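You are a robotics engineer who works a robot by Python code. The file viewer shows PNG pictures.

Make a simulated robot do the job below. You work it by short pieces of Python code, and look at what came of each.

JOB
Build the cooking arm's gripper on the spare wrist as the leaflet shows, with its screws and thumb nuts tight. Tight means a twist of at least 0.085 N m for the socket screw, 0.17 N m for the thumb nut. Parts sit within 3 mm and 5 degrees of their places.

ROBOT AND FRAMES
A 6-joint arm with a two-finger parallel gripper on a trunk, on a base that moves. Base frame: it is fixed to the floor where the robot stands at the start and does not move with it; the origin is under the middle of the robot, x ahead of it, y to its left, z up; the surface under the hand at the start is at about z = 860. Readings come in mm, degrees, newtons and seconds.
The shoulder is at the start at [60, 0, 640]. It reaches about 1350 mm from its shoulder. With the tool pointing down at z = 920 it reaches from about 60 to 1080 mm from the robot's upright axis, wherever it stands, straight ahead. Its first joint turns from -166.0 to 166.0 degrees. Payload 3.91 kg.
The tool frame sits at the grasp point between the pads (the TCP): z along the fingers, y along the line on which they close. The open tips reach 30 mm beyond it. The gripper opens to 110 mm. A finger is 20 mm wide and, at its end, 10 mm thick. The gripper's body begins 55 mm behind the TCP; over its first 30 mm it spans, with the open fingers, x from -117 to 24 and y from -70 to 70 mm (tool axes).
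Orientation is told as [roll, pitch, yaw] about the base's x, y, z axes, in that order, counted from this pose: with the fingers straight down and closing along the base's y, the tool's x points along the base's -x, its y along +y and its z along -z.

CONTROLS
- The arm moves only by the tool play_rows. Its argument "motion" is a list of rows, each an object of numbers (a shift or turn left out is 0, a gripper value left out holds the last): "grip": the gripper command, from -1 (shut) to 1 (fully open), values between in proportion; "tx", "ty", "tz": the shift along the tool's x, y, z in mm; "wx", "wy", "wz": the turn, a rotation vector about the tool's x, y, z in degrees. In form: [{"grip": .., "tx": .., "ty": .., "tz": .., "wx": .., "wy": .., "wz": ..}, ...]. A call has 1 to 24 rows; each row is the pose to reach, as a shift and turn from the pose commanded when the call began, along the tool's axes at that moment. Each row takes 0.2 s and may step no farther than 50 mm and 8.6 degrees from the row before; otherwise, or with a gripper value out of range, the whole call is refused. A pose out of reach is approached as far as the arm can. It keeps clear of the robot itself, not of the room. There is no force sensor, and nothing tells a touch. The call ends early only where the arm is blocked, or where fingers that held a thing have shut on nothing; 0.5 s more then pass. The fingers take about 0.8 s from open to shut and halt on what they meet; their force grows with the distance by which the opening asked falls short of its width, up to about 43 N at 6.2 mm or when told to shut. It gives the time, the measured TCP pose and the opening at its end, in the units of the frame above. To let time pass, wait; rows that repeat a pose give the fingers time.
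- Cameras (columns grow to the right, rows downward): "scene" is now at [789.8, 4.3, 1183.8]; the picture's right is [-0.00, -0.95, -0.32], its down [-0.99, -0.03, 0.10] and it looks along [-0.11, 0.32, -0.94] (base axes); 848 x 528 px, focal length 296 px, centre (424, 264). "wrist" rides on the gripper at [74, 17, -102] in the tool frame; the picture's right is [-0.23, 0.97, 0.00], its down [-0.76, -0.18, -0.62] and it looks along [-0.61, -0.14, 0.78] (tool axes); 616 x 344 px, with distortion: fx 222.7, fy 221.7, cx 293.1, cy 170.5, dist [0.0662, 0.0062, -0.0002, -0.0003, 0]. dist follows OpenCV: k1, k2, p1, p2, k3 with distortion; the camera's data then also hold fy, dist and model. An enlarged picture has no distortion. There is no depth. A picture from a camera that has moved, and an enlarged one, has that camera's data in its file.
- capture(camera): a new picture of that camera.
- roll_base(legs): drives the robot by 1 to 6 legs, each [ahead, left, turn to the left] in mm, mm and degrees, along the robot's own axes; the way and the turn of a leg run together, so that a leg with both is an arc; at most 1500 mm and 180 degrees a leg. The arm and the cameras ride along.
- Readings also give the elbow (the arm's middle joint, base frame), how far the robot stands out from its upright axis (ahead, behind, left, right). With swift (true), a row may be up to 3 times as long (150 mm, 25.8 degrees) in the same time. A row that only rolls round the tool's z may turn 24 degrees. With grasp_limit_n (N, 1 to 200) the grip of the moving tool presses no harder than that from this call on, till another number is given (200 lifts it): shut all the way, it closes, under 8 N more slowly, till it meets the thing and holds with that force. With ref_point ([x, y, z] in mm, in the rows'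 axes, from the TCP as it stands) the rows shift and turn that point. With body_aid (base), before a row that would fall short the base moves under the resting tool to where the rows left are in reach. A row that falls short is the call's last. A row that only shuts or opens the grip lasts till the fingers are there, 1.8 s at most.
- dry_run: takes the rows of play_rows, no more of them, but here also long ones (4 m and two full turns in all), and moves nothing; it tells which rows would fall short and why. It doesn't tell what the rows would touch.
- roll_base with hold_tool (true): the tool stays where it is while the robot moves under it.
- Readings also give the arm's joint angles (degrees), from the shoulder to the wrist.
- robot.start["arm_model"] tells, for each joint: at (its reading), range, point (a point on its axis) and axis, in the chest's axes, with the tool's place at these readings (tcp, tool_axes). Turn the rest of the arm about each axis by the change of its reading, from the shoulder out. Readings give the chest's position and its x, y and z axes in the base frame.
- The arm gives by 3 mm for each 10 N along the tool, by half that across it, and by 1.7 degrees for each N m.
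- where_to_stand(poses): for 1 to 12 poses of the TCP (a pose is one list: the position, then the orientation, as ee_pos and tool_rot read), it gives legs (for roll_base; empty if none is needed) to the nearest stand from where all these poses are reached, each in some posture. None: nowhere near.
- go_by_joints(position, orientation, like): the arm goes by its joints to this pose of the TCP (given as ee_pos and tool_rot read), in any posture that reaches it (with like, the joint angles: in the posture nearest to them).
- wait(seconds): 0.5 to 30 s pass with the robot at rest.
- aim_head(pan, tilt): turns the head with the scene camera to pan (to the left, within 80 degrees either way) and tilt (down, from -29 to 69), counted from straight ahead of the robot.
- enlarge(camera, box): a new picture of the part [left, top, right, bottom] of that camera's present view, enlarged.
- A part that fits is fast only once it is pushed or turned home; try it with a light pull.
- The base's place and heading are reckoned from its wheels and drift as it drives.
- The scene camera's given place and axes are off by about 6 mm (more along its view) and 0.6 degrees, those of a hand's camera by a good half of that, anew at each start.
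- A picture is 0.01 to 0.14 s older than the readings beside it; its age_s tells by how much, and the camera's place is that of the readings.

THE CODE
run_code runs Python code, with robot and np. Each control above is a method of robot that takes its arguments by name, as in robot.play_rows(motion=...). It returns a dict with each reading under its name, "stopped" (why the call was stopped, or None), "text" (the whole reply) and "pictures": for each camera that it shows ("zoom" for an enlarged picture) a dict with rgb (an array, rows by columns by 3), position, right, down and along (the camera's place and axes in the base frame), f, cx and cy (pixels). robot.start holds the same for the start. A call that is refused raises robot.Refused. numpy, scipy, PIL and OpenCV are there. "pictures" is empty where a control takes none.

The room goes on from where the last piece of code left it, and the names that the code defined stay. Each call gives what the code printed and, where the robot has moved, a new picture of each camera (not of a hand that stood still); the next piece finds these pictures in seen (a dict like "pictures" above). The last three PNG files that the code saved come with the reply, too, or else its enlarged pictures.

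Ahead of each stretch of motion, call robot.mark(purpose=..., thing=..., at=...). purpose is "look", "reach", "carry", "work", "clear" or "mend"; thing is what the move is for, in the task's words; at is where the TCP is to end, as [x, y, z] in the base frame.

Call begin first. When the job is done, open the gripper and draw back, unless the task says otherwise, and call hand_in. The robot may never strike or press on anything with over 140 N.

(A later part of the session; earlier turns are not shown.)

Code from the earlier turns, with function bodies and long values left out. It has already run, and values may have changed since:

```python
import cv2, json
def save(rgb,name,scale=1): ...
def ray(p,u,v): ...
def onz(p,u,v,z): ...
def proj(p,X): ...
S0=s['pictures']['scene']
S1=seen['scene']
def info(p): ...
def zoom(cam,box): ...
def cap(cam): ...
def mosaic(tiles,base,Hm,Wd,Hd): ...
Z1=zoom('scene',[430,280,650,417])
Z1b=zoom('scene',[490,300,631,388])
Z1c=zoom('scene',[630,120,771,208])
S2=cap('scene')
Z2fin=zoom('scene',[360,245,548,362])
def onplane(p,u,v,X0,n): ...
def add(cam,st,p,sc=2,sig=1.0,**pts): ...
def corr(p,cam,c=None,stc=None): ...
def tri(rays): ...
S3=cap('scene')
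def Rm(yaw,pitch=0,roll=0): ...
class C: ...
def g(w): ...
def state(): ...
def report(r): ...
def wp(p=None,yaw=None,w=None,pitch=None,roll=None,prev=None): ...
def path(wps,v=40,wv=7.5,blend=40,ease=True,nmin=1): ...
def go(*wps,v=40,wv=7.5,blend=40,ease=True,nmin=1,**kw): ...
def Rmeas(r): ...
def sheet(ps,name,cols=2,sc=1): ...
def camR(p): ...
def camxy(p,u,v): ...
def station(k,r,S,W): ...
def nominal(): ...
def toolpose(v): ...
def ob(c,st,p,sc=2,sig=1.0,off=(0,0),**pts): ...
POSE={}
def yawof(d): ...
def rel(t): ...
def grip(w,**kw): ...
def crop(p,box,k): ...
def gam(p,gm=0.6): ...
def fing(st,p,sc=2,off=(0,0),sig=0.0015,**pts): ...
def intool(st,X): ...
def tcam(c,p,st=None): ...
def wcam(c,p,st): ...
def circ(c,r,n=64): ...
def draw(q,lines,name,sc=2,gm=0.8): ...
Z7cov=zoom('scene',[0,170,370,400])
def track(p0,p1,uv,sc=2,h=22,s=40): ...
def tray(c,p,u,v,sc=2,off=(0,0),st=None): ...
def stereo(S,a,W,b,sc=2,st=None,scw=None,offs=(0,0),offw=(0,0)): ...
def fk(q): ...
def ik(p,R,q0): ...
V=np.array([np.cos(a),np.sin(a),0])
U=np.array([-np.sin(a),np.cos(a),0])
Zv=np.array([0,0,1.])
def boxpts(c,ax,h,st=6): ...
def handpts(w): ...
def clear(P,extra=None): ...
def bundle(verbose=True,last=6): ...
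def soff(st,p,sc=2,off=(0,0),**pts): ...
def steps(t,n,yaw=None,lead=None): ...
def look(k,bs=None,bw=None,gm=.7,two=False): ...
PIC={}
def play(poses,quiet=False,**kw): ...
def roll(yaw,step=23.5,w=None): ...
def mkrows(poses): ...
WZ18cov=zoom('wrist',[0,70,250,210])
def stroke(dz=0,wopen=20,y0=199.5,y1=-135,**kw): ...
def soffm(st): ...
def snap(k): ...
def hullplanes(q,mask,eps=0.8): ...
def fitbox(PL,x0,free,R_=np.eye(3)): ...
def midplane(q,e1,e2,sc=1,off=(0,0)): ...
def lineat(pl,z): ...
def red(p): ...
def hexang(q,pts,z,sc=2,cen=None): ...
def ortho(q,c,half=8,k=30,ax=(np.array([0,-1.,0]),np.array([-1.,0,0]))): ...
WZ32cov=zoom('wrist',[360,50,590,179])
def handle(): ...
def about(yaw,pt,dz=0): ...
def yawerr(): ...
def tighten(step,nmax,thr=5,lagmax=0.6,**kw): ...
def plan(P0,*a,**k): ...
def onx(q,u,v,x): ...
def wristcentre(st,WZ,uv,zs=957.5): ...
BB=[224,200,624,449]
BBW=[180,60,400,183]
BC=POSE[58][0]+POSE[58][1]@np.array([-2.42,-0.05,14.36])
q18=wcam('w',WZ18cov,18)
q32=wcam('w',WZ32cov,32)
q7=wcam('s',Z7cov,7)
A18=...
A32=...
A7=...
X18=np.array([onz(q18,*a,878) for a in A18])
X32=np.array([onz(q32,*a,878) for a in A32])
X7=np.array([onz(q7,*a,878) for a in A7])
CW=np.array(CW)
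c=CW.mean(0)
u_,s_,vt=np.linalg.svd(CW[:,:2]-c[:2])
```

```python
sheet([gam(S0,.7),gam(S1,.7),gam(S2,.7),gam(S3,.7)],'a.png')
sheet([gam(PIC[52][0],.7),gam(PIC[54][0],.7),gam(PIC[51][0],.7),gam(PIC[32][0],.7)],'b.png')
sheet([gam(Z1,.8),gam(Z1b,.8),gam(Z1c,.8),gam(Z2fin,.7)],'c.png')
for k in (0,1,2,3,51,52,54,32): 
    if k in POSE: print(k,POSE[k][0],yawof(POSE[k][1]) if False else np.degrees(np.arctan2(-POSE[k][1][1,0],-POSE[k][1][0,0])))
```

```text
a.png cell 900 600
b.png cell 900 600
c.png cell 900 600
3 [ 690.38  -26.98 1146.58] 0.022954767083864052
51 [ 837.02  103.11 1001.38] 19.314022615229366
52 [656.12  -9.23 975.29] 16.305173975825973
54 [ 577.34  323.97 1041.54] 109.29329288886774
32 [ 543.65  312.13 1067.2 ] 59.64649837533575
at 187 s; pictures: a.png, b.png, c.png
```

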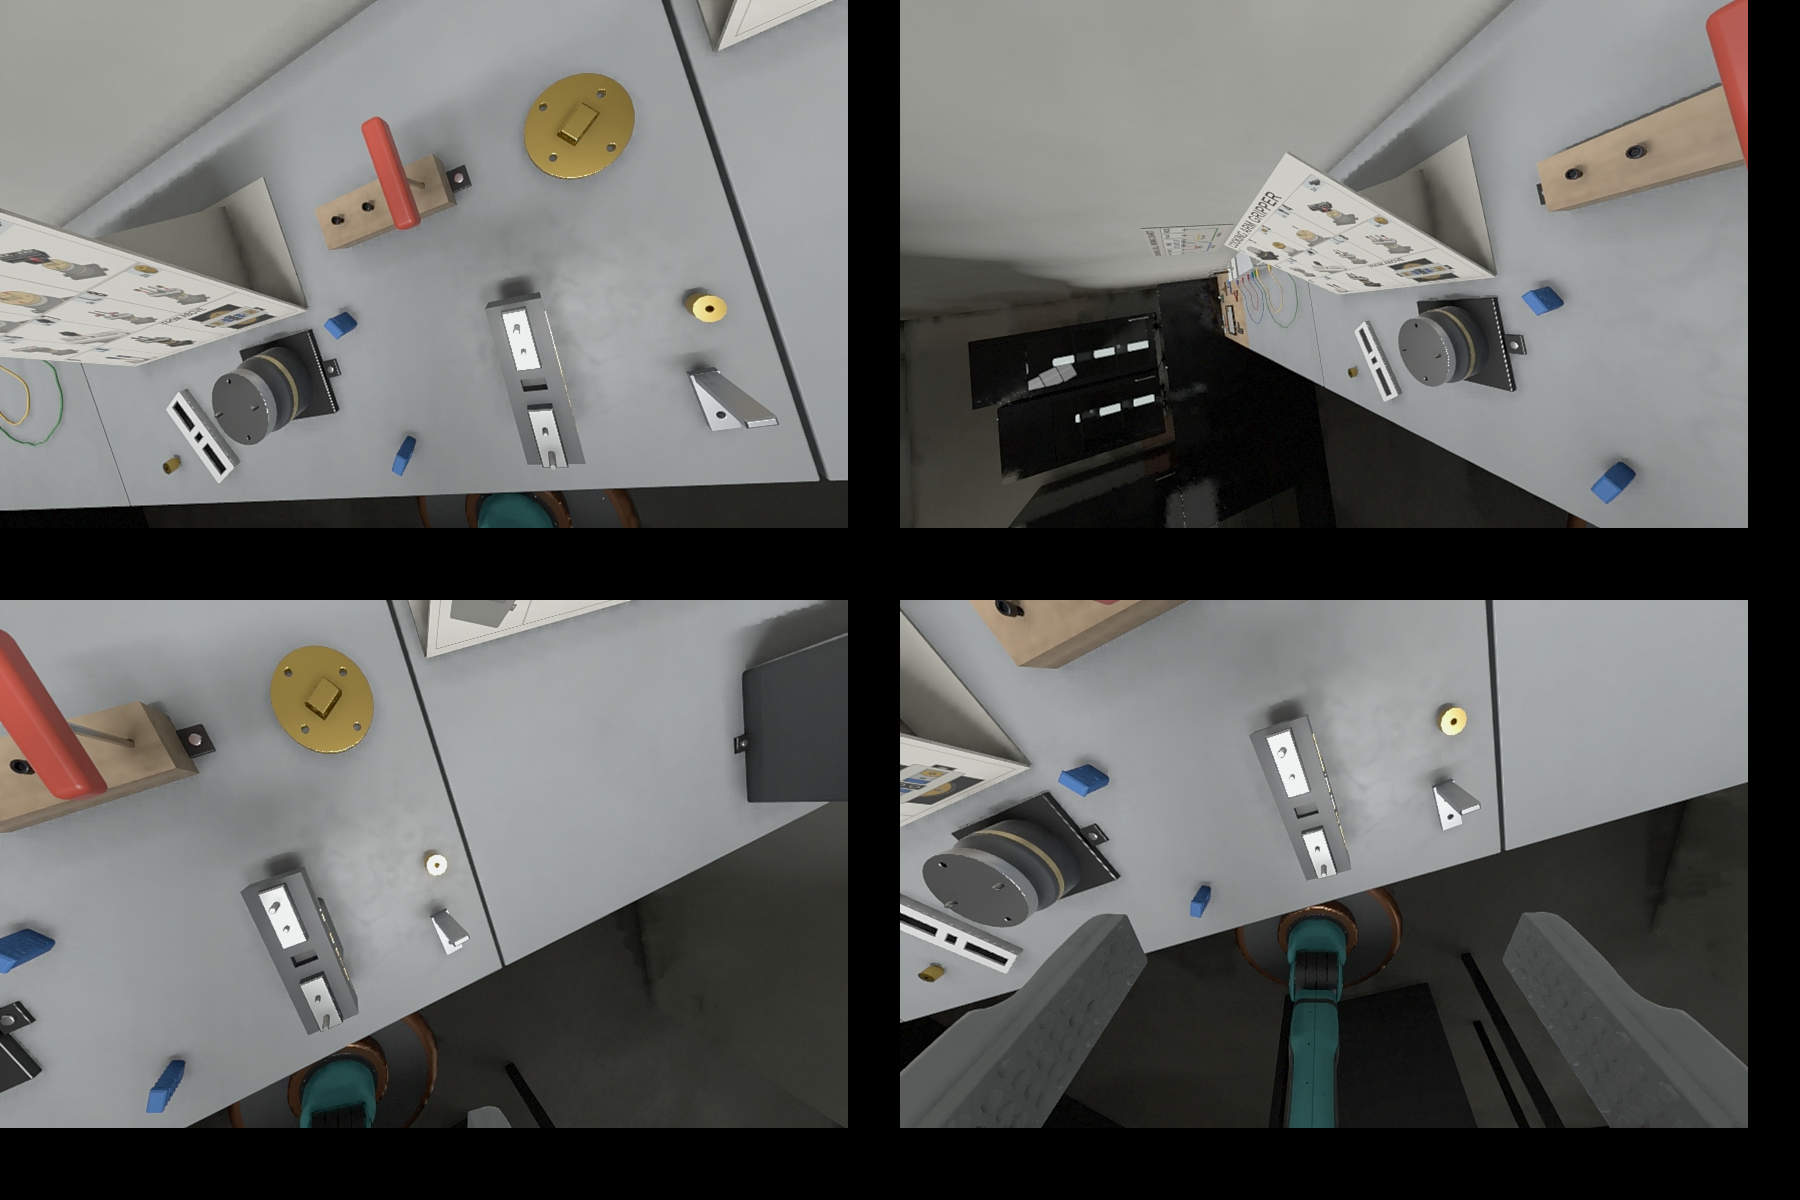

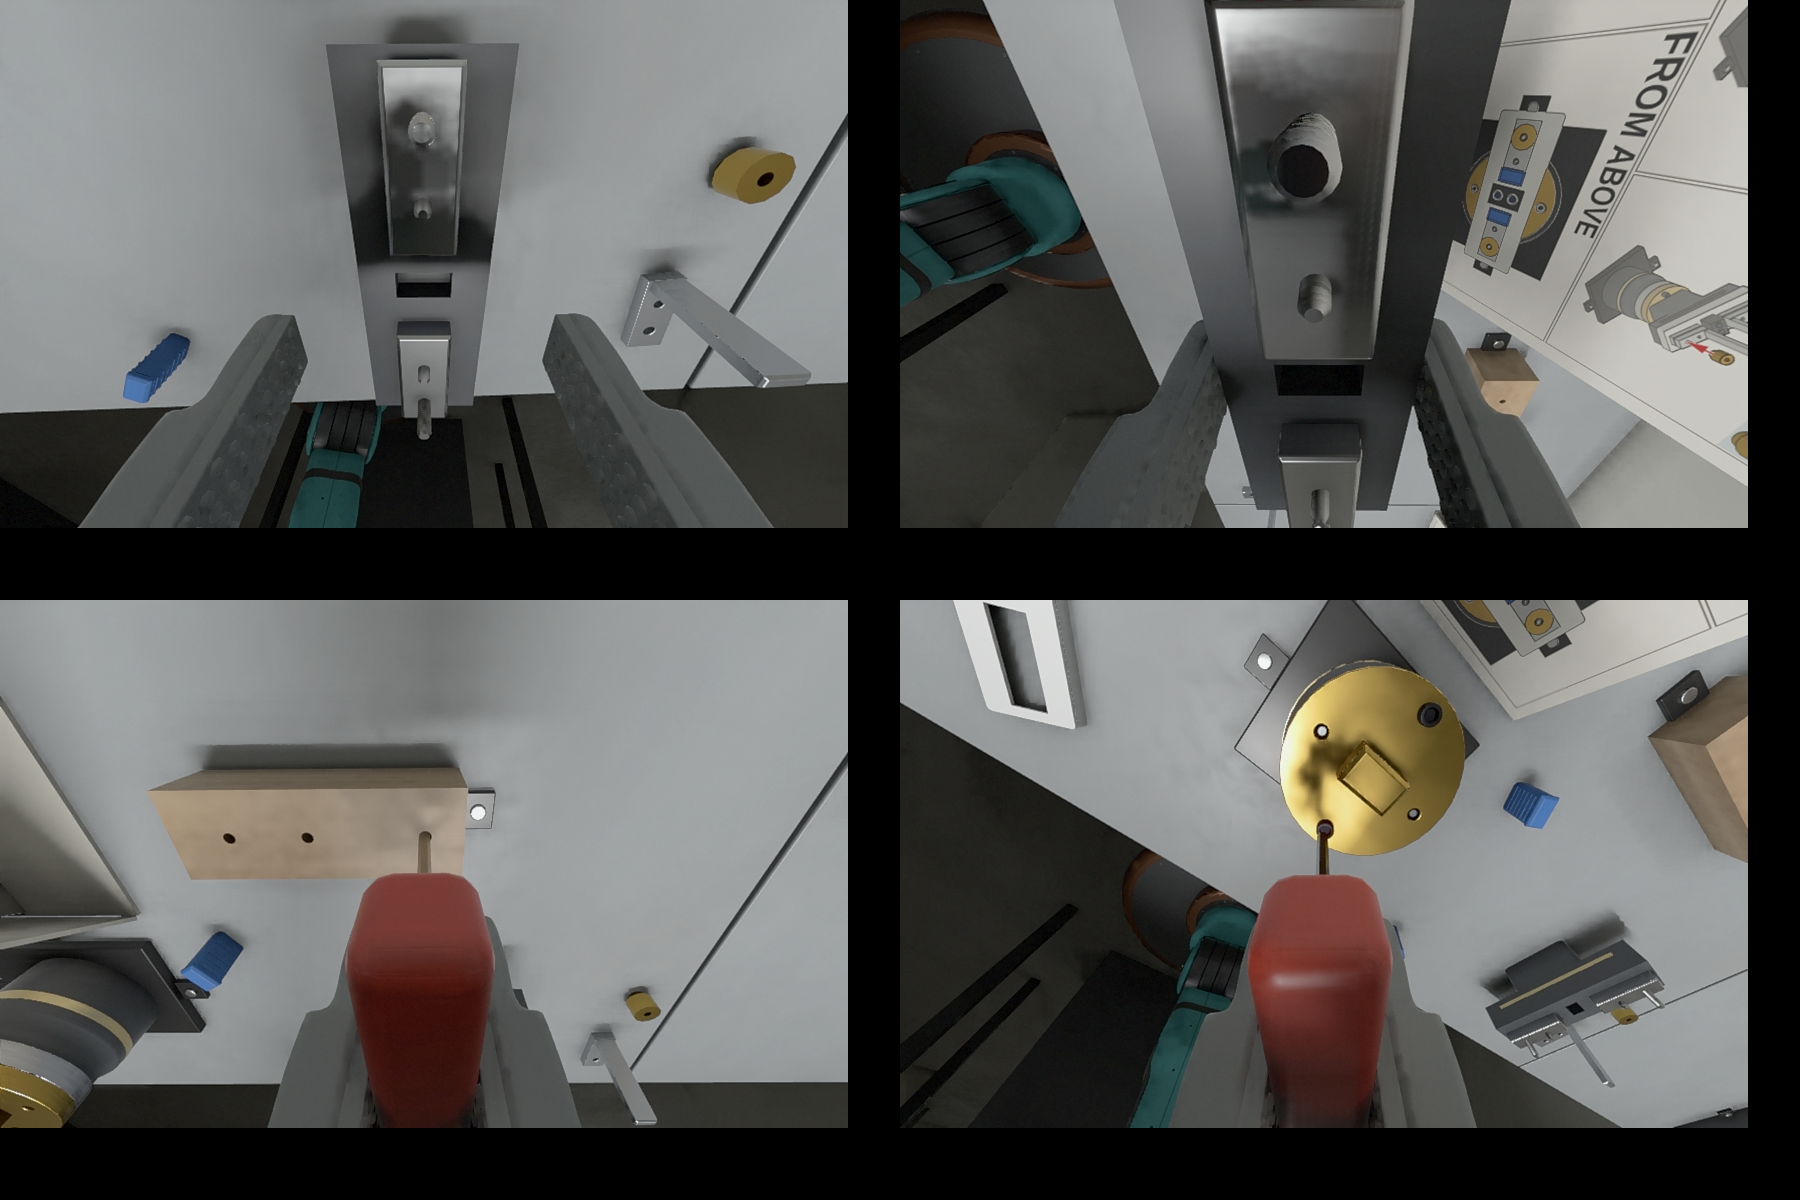

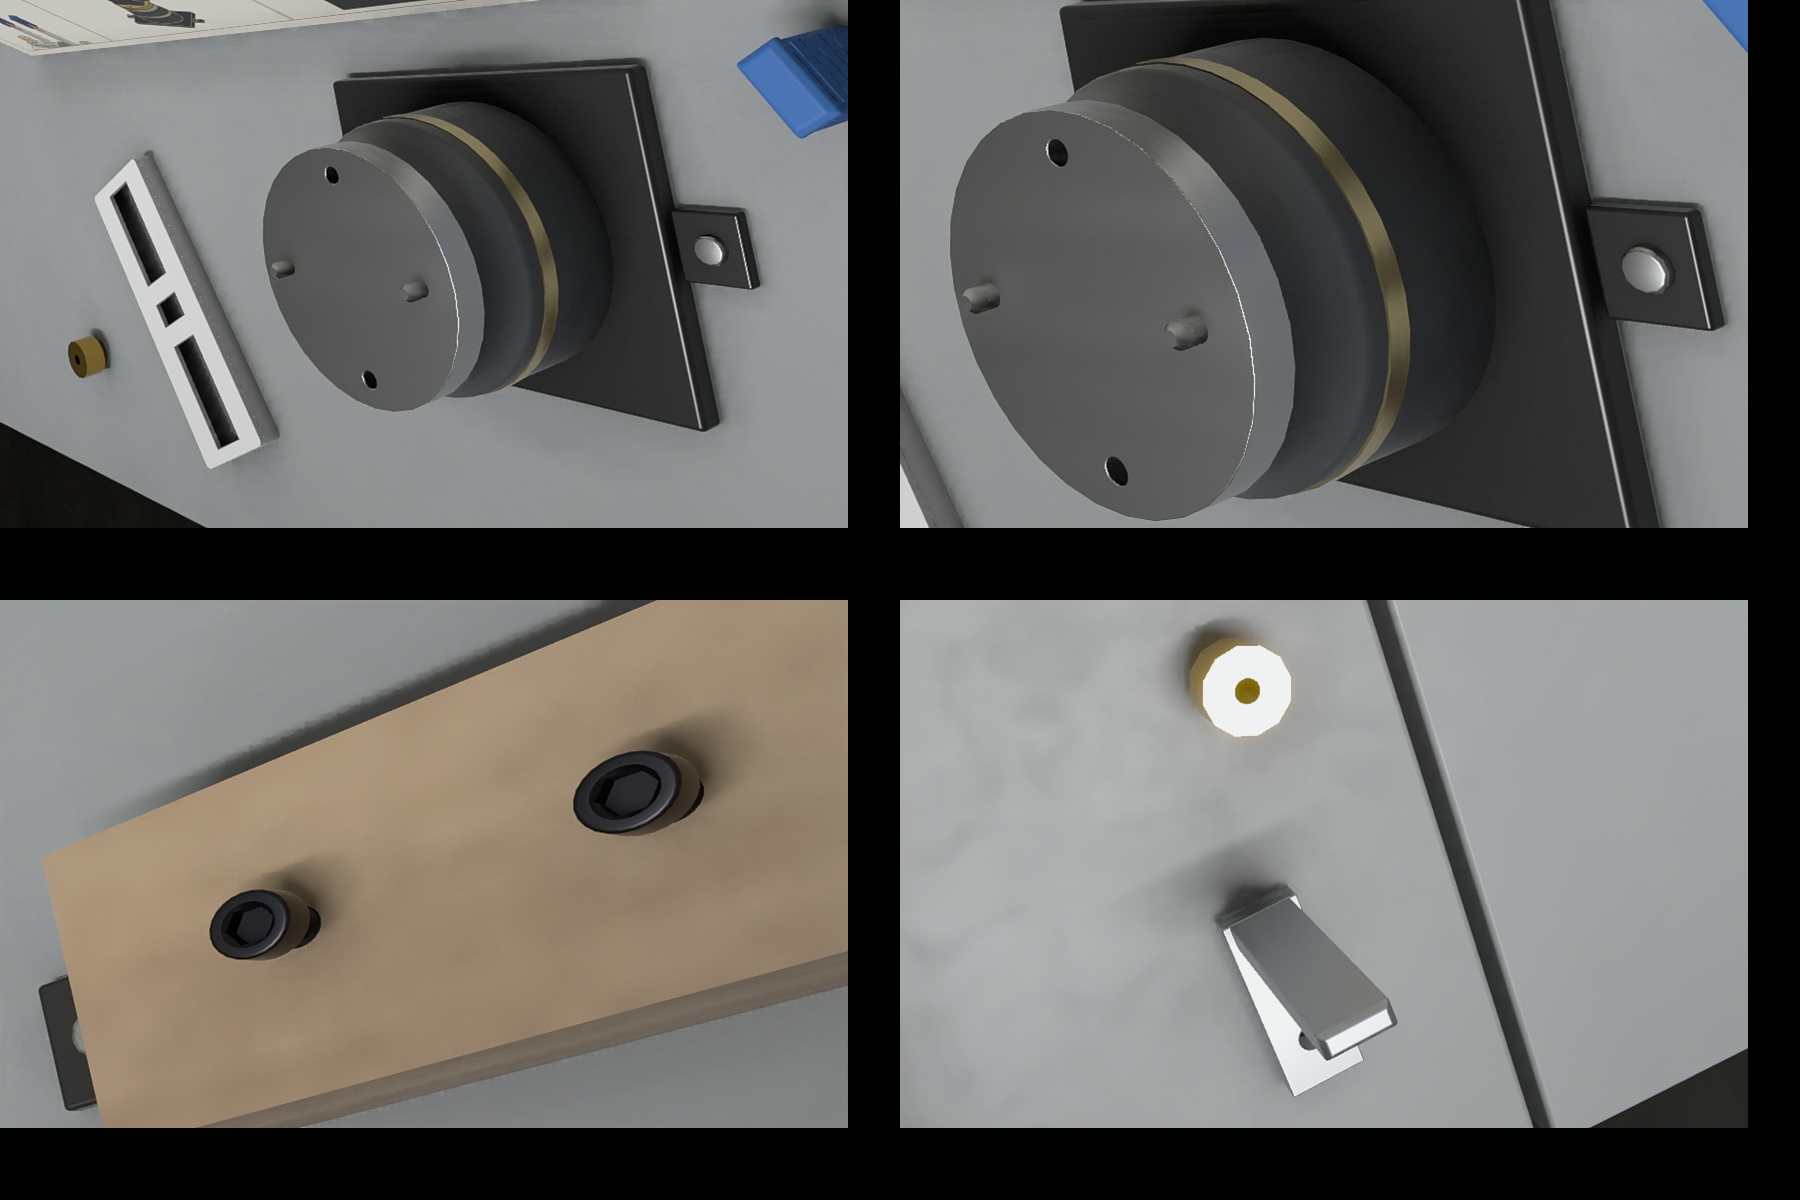

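```python
COV=np.array([445.0,512.7,872.0]); COVY=45.6
ASM=np.vstack([boxpts(BC+[0,0,-15],[U,V,Zv],[80,29,19]),boxpts(BC+57.5*U+[0,0,13],[U,V,Zv],[3,3,13]),boxpts(BC-57.5*U+[0,0,13],[U,V,Zv],[3,3,13])])
P0=[wp(p=[*C.p[:2],1023],w=0),wp(p=[*C.p[:2],1023],w=78)]
P=plan(P0,[dict(p=[577,330,1080]),dict(p=[468,503,1075],yaw=97)],blend=35)
clear(P); print(np.array(P).round(0))
```

```text
rows 11 clearance {'leaflet': (94, 1)}
[[ 580.  321. 1023.  110.    0.    0.    0.]
 [ 580.  321. 1023.  110.    0.    0.   78.]
 [ 579.  323. 1037.  110.    0.    0.   78.]
 [ 577.  329. 1064.  110.    0.    0.   78.]
 [ 561.  355. 1079.  108.    0.    0.   78.]
 [ 543.  384. 1078.  106.    0.    0.   78.]
 [ 524.  414. 1078.  104.    0.    0.   78.]
 [ 505.  444. 1077.  101.    0.    0.   78.]
 [ 487.  473. 1076.   99.    0.    0.   78.]
 [ 474.  493. 1075.   98.    0.    0.   78.]
 [ 468.  503. 1075.   97.    0.    0.   78.]]
at 187 s; pictures: none, as the robot has not moved
```

```python
robot.mark(purpose='clear',thing='gripper body',at=[577,329,1064])
play(P[:2],quiet=True)
robot.mark(purpose='reach',thing='cover',at=[445,513,892])
play(P[2:])
S59,W59=snap(59)
save(gam(S59,.7)['rgb'],'a.png',2)
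```

```text
t 190.4 cmd [ 468.  503. 1075.] [ 0.  0. 97.] | meas [465.5, 501.4, 1075.0] [0.2, 0.1, 97.2] d [-2.5 -1.6  0. ] grip 78.0 j7 -46.0 stopped None
st 59 pose [ 465.09  501.84 1076.39] pose-cmd [-2.91 -1.16  1.39] rot-cmd [-0.1   0.12  0.2 ] joints [-51.2, 4.8, 0.0, 84.0, 0.0, 91.1, -46.0]
at 190 s; pictures: scene, wrist, a.png
```

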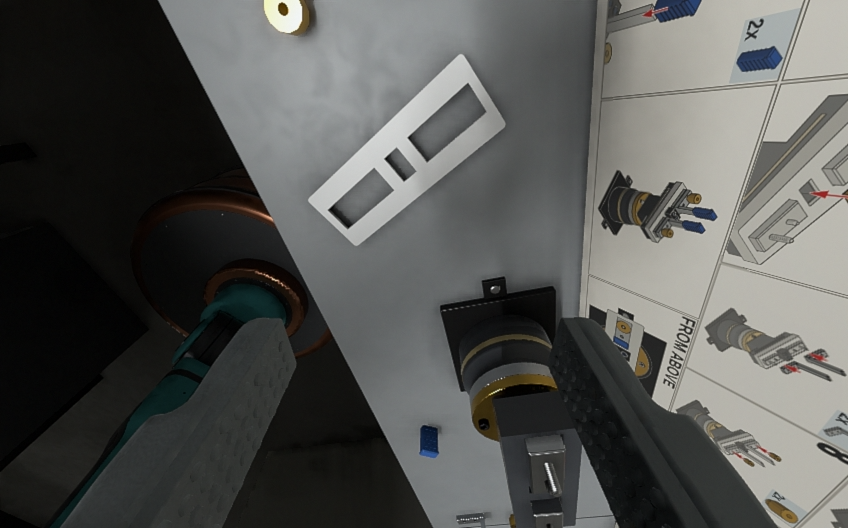

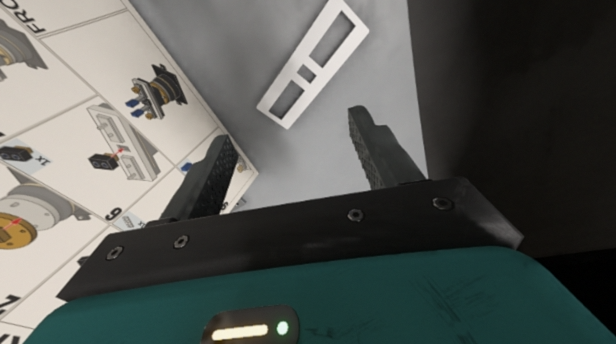

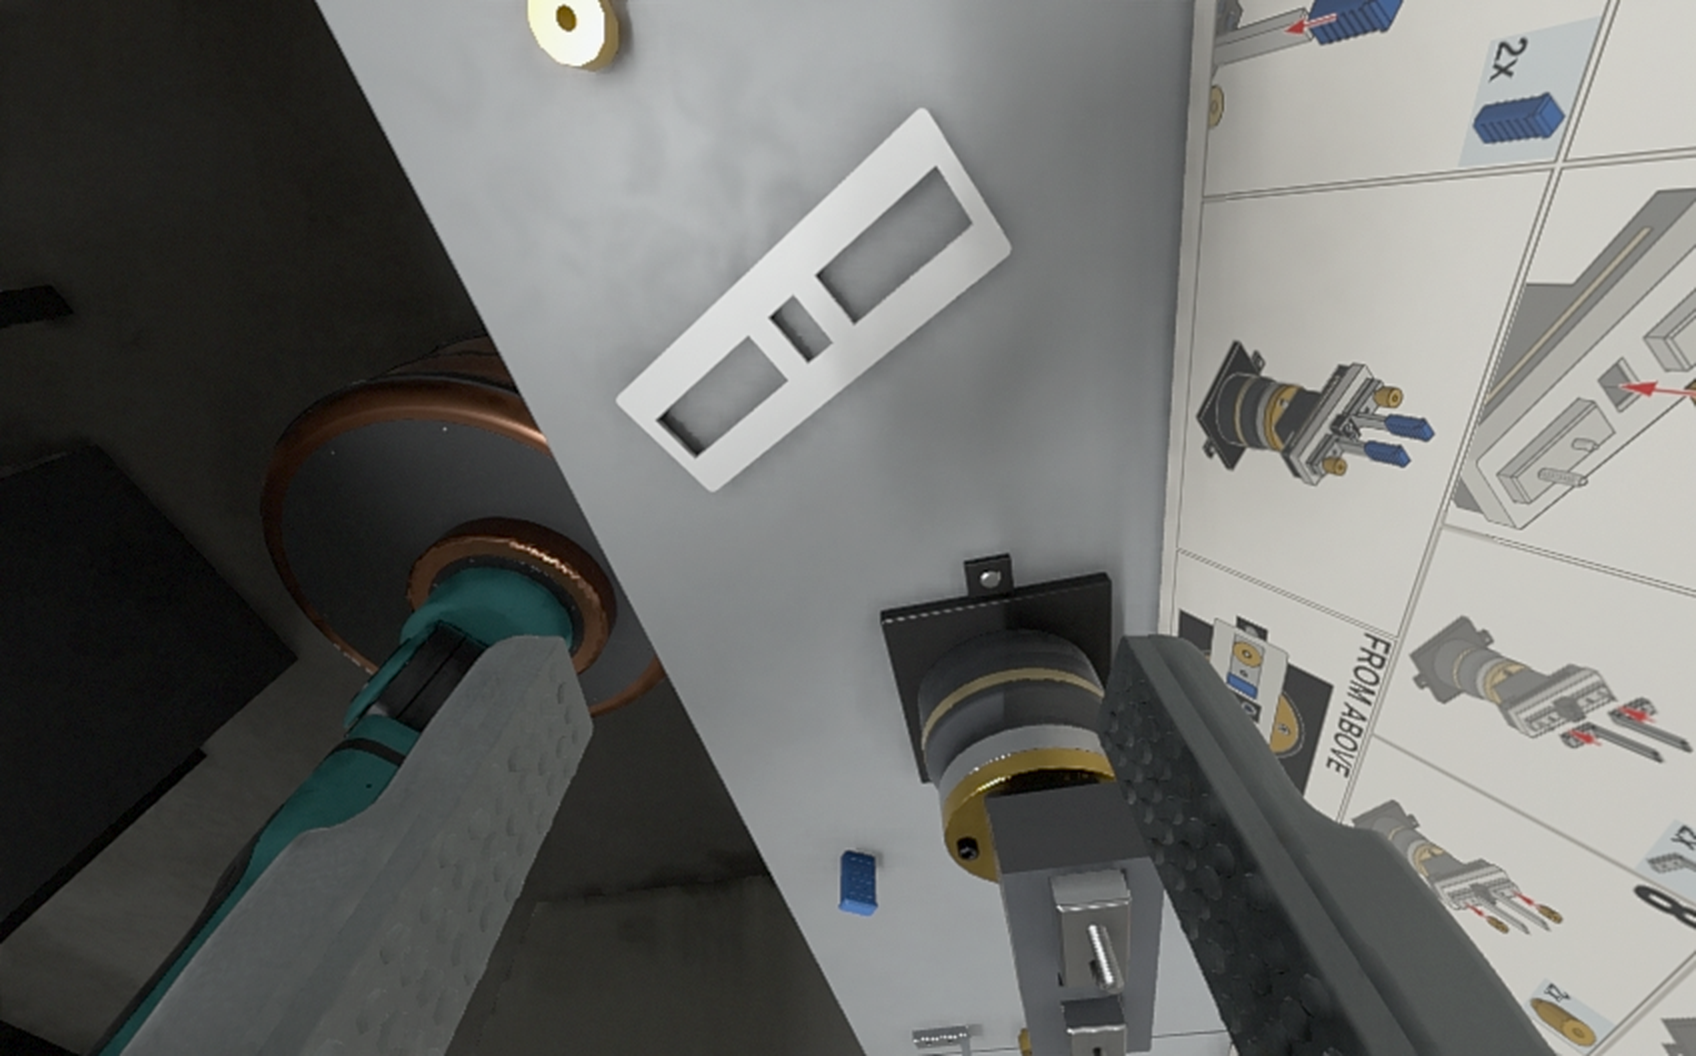

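```python
Z59cov=zoom('scene',[245,45,575,250]); Z59fin=zoom('scene',[585,160,729,250]); WZ59p6=zoom('wrist',[60,95,222,185]); Z59seat=zoom('scene',[440,360,620,472]); Z59p9=zoom('scene',[600,0,800,124]); WZ59p6b=zoom('wrist',[0,125,104,183]); Z59nut=zoom('scene',[215,0,357,88]); Z59p7=zoom('scene',[695,300,848,395]); Z59b=zoom('scene',[450,420,624,528])
sheet([gam(Z59fin,.8),gam(WZ59p6,.8),gam(Z59seat,.5),gam(Z59p9,.8)],'a.png')
sheet([gam(WZ59p6b,.7),gam(Z59p7,.8),gam(Z59b,.7),gam(Z59nut,1)],'b.png')
def rect(c,yaw,hx,hy):
    a=np.array([np.cos(np.radians(yaw)),np.sin(np.radians(yaw)),0]); b=np.cross(Zv,a)
    return np.array([np.array(c)+sx*hx*a+sy*hy*b for sx,sy in ((1,1),(1,-1),(-1,-1),(-1,1),(1,1))])
def dirv(yaw): return np.array([np.cos(np.radians(yaw)),np.sin(np.radians(yaw)),0])
def covlines(c,yaw): return [rect(c,yaw,79.5,28.5),rect(c,yaw,6.5,11.5),rect(c+44.6*dirv(yaw),yaw,27.6,11.5),rect(c-44.6*dirv(yaw),yaw,27.6,11.5)]
_=draw(wcam('s',Z59cov,59),covlines(COV,COVY),'c.png')
```

```text
a.png cell 900 600
b.png cell 900 600
at 190 s; pictures: a.png, b.png, c.png
```

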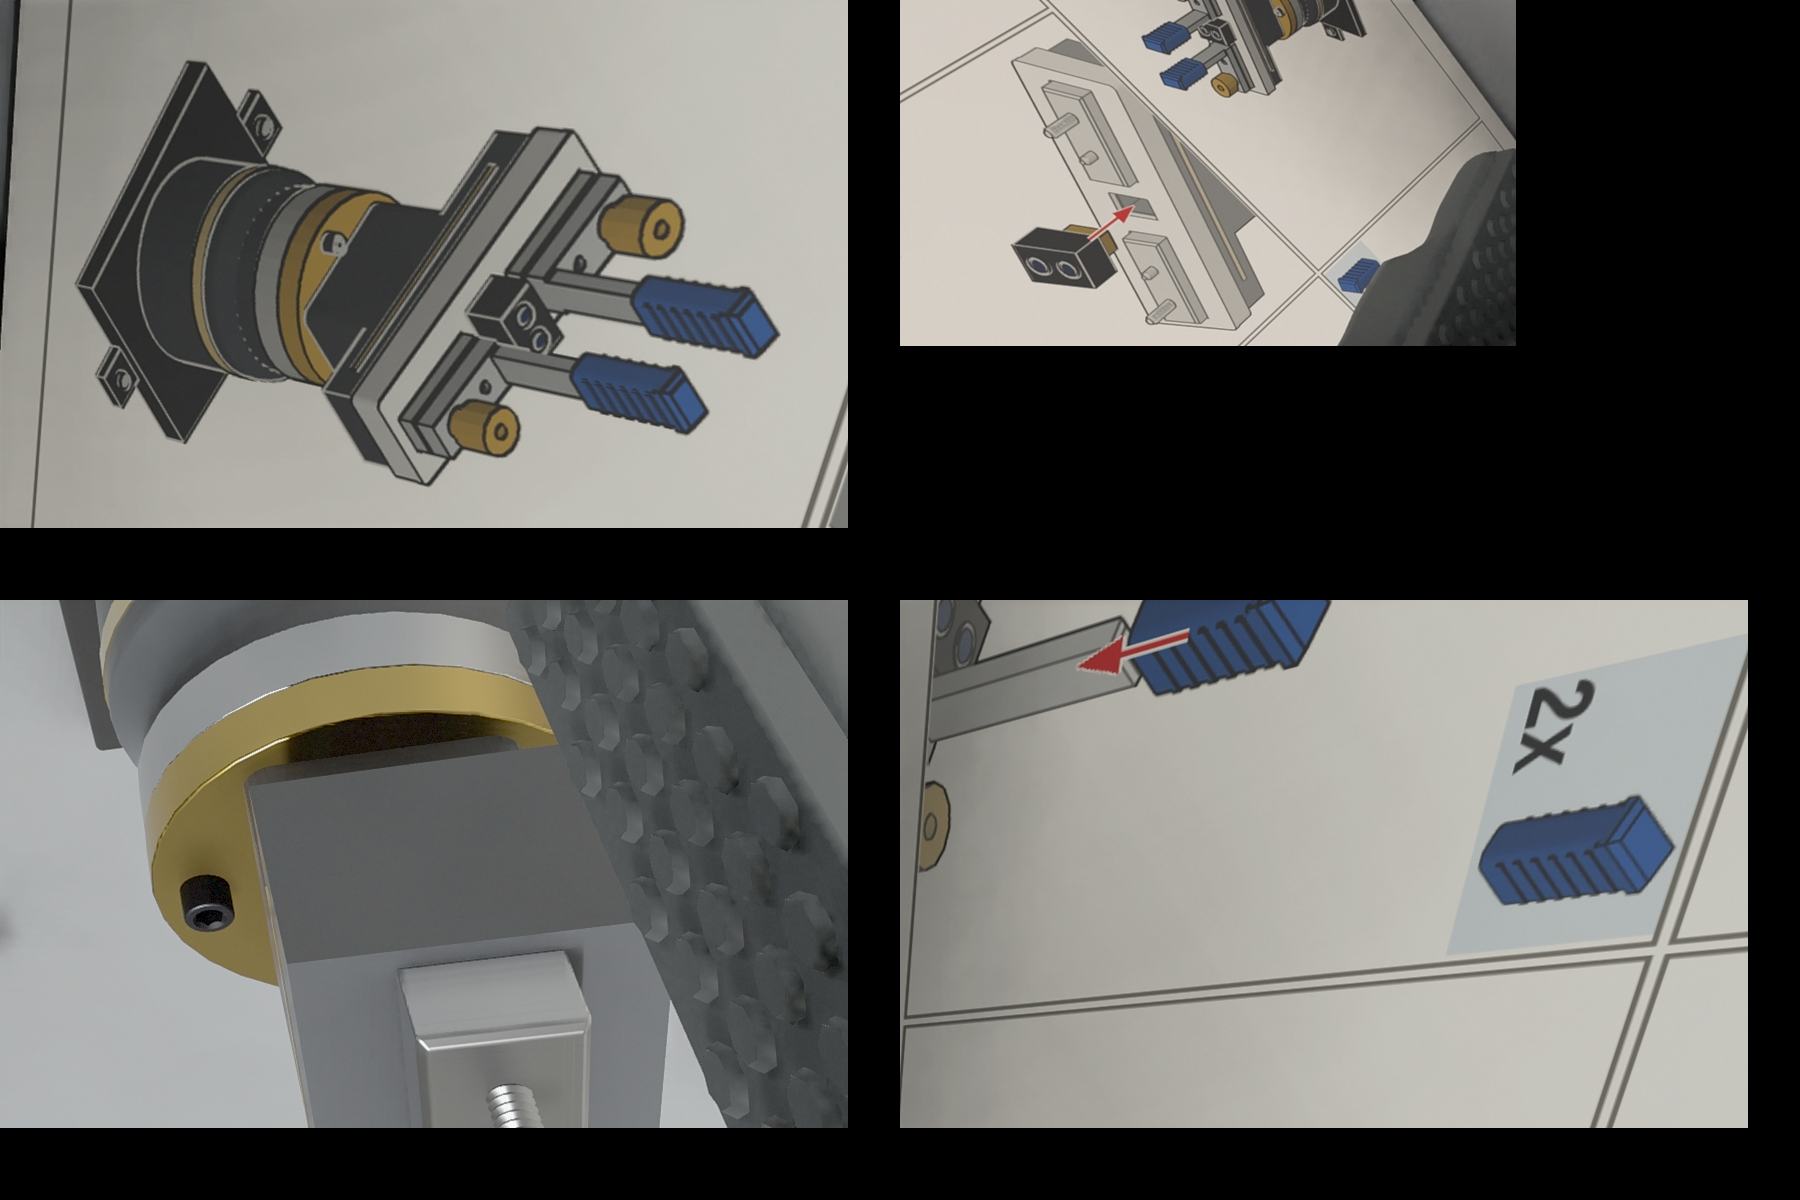

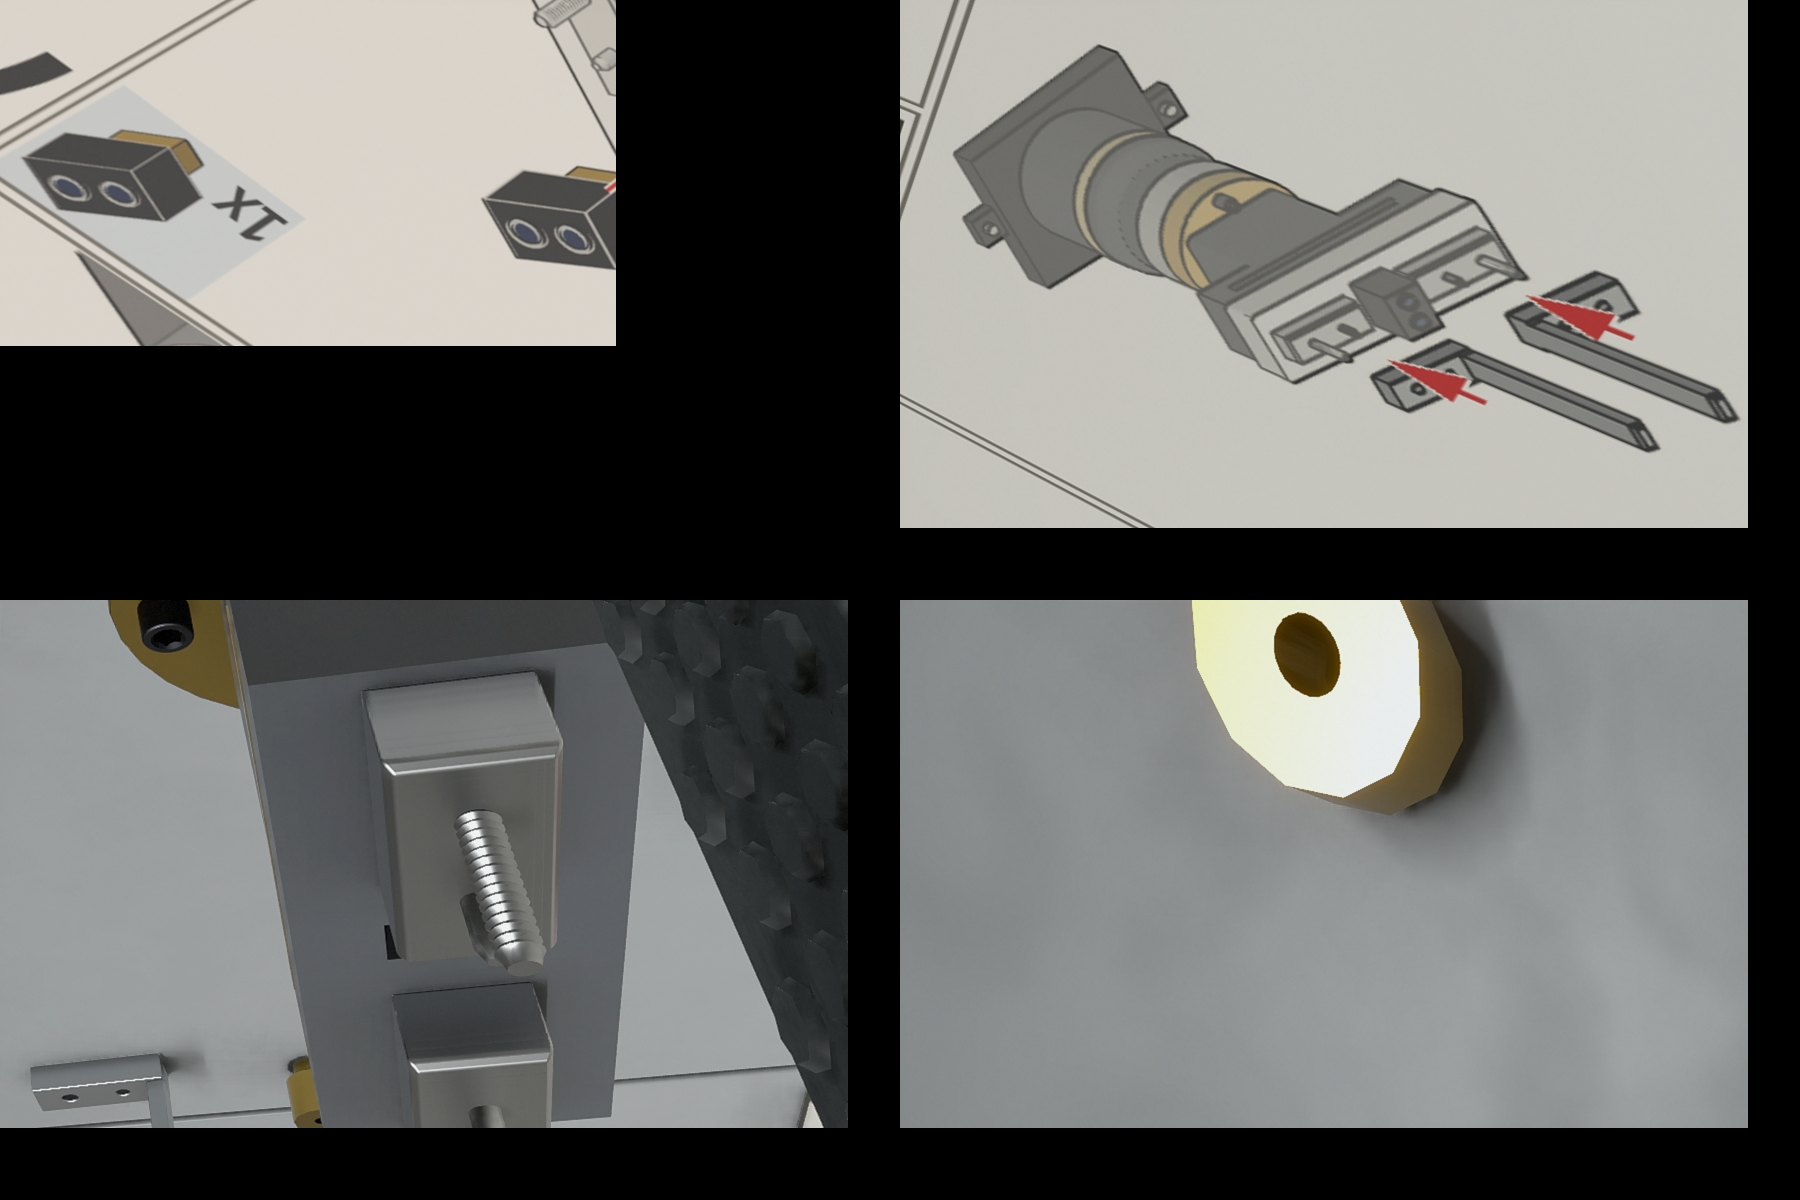

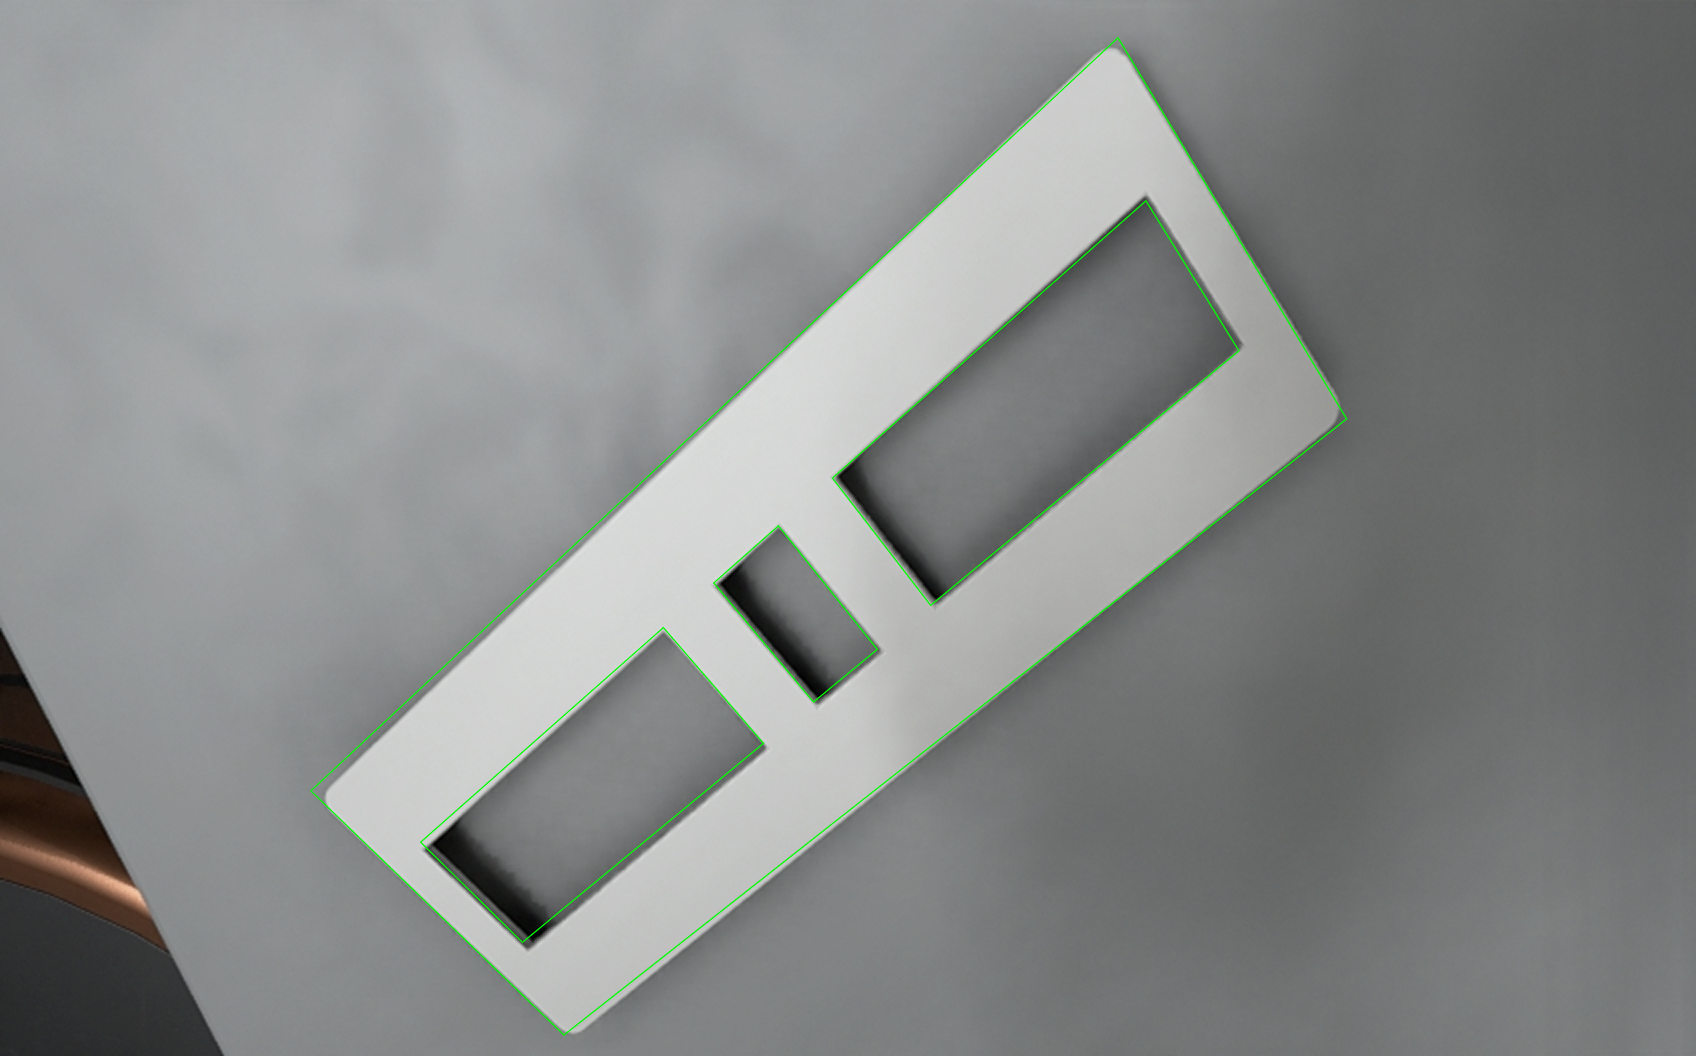

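```python
robot.mark(purpose='look',thing='camera part and second finger',at=[468,503,1075])
r=robot.aim_head(pan=0,tilt=-18)
H59=r['pictures']['scene'] if 'scene' in r['pictures'] else cap('scene')
print(r['head pan, tilt'],H59['position'],H59['along'])
save(gam(H59,.7)['rgb'],'a.png',2)
```

```text
[0.0, -18.1] [ 448.   639.6 1123.8] [-0.04  0.31 -0.95]
at 192 s; pictures: scene, wrist, a.png
```

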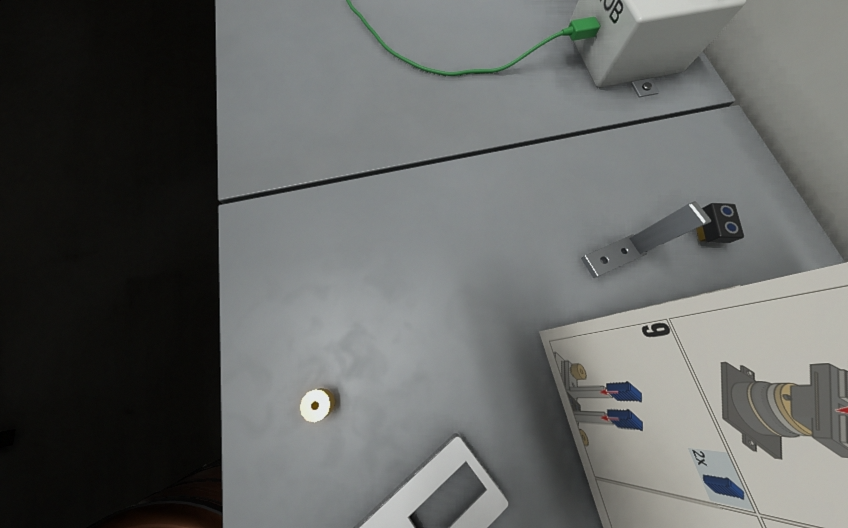

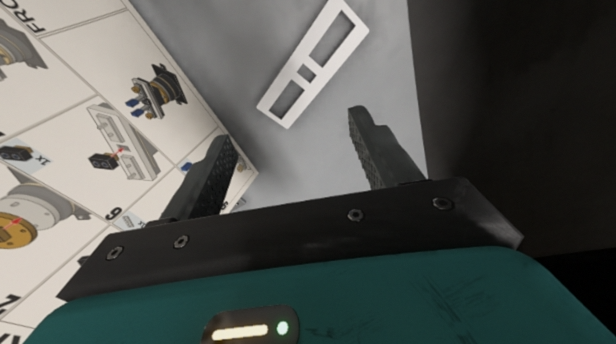

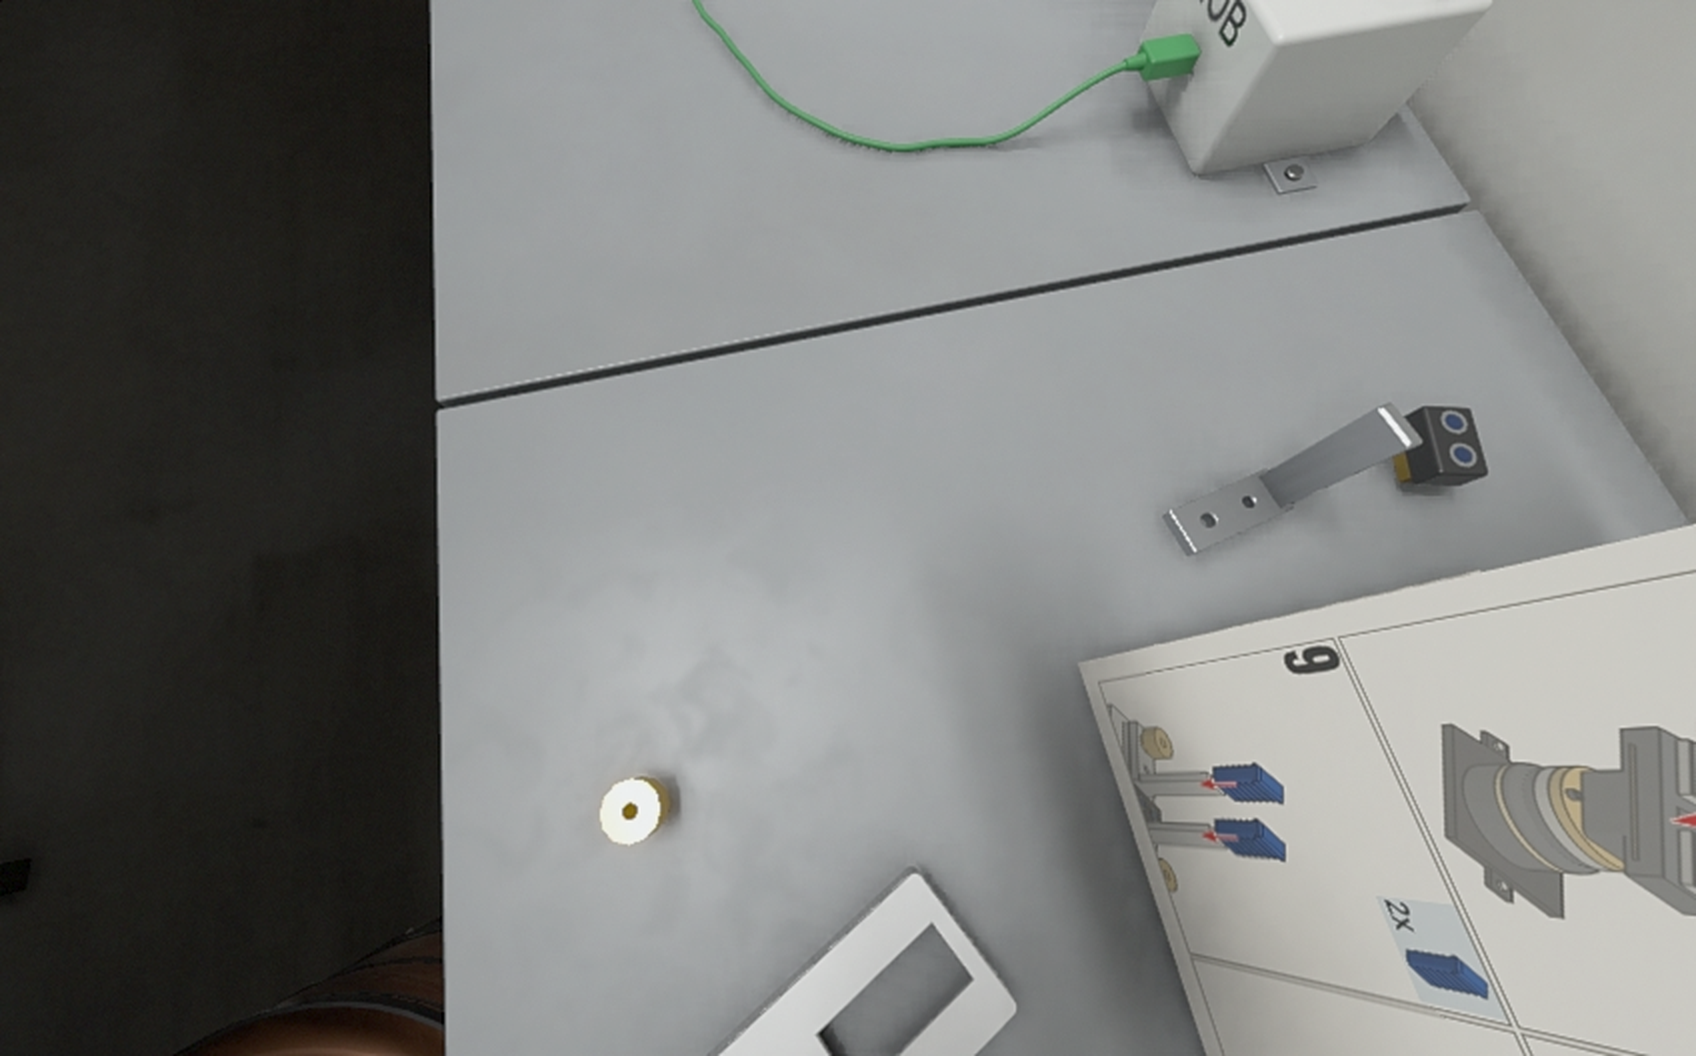

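```python
H59f=zoom('scene',[572,180,752,292]); H59s=zoom('scene',[640,180,781,268]); H59c=zoom('scene',[285,360,555,528]); H59h=zoom('scene',[540,0,848,192])
r=robot.aim_head(pan=0,tilt=30); print(r['head pan, tilt'])
Z59cov2=zoom('scene',[245,45,575,250]); Z59seat2=zoom('scene',[440,360,620,472]); Z59fin2=zoom('scene',[585,160,729,250])
def shift(a,b):
    A=cv2.cvtColor(a['rgb'],cv2.COLOR_RGB2GRAY).astype(np.float32); B=cv2.cvtColor(b['rgb'],cv2.COLOR_RGB2GRAY).astype(np.float32)
    M=np.eye(2,3,dtype=np.float32); cc,M=cv2.findTransformECC(A,B,M,cv2.MOTION_TRANSLATION,(3,100,1e-6),None,5); return M[:,2],np.degrees(M[:,2]/a['f'])
for a,b in ((Z59cov,Z59cov2),(Z59seat,Z59seat2),(Z59fin,Z59fin2)): print(shift(a,b))
save(gam(H59f,.7)['rgb'],'a.png',2); _=draw(H59c,covlines(COV,46),'b.png'); save(gam(H59h,.7)['rgb'],'c.png',2)
```

```text
[0.0, 30.0]
(array([0.17, 1.63], dtype=float32), array([0.01, 0.12], dtype=float32))
(array([-0.84,  1.8 ], dtype=float32), array([-0.03,  0.07], dtype=float32))
(array([-2.89,  3.8 ], dtype=float32), array([-0.1 ,  0.13], dtype=float32))
at 193 s; pictures: scene, wrist, a.png, b.png, c.png
```

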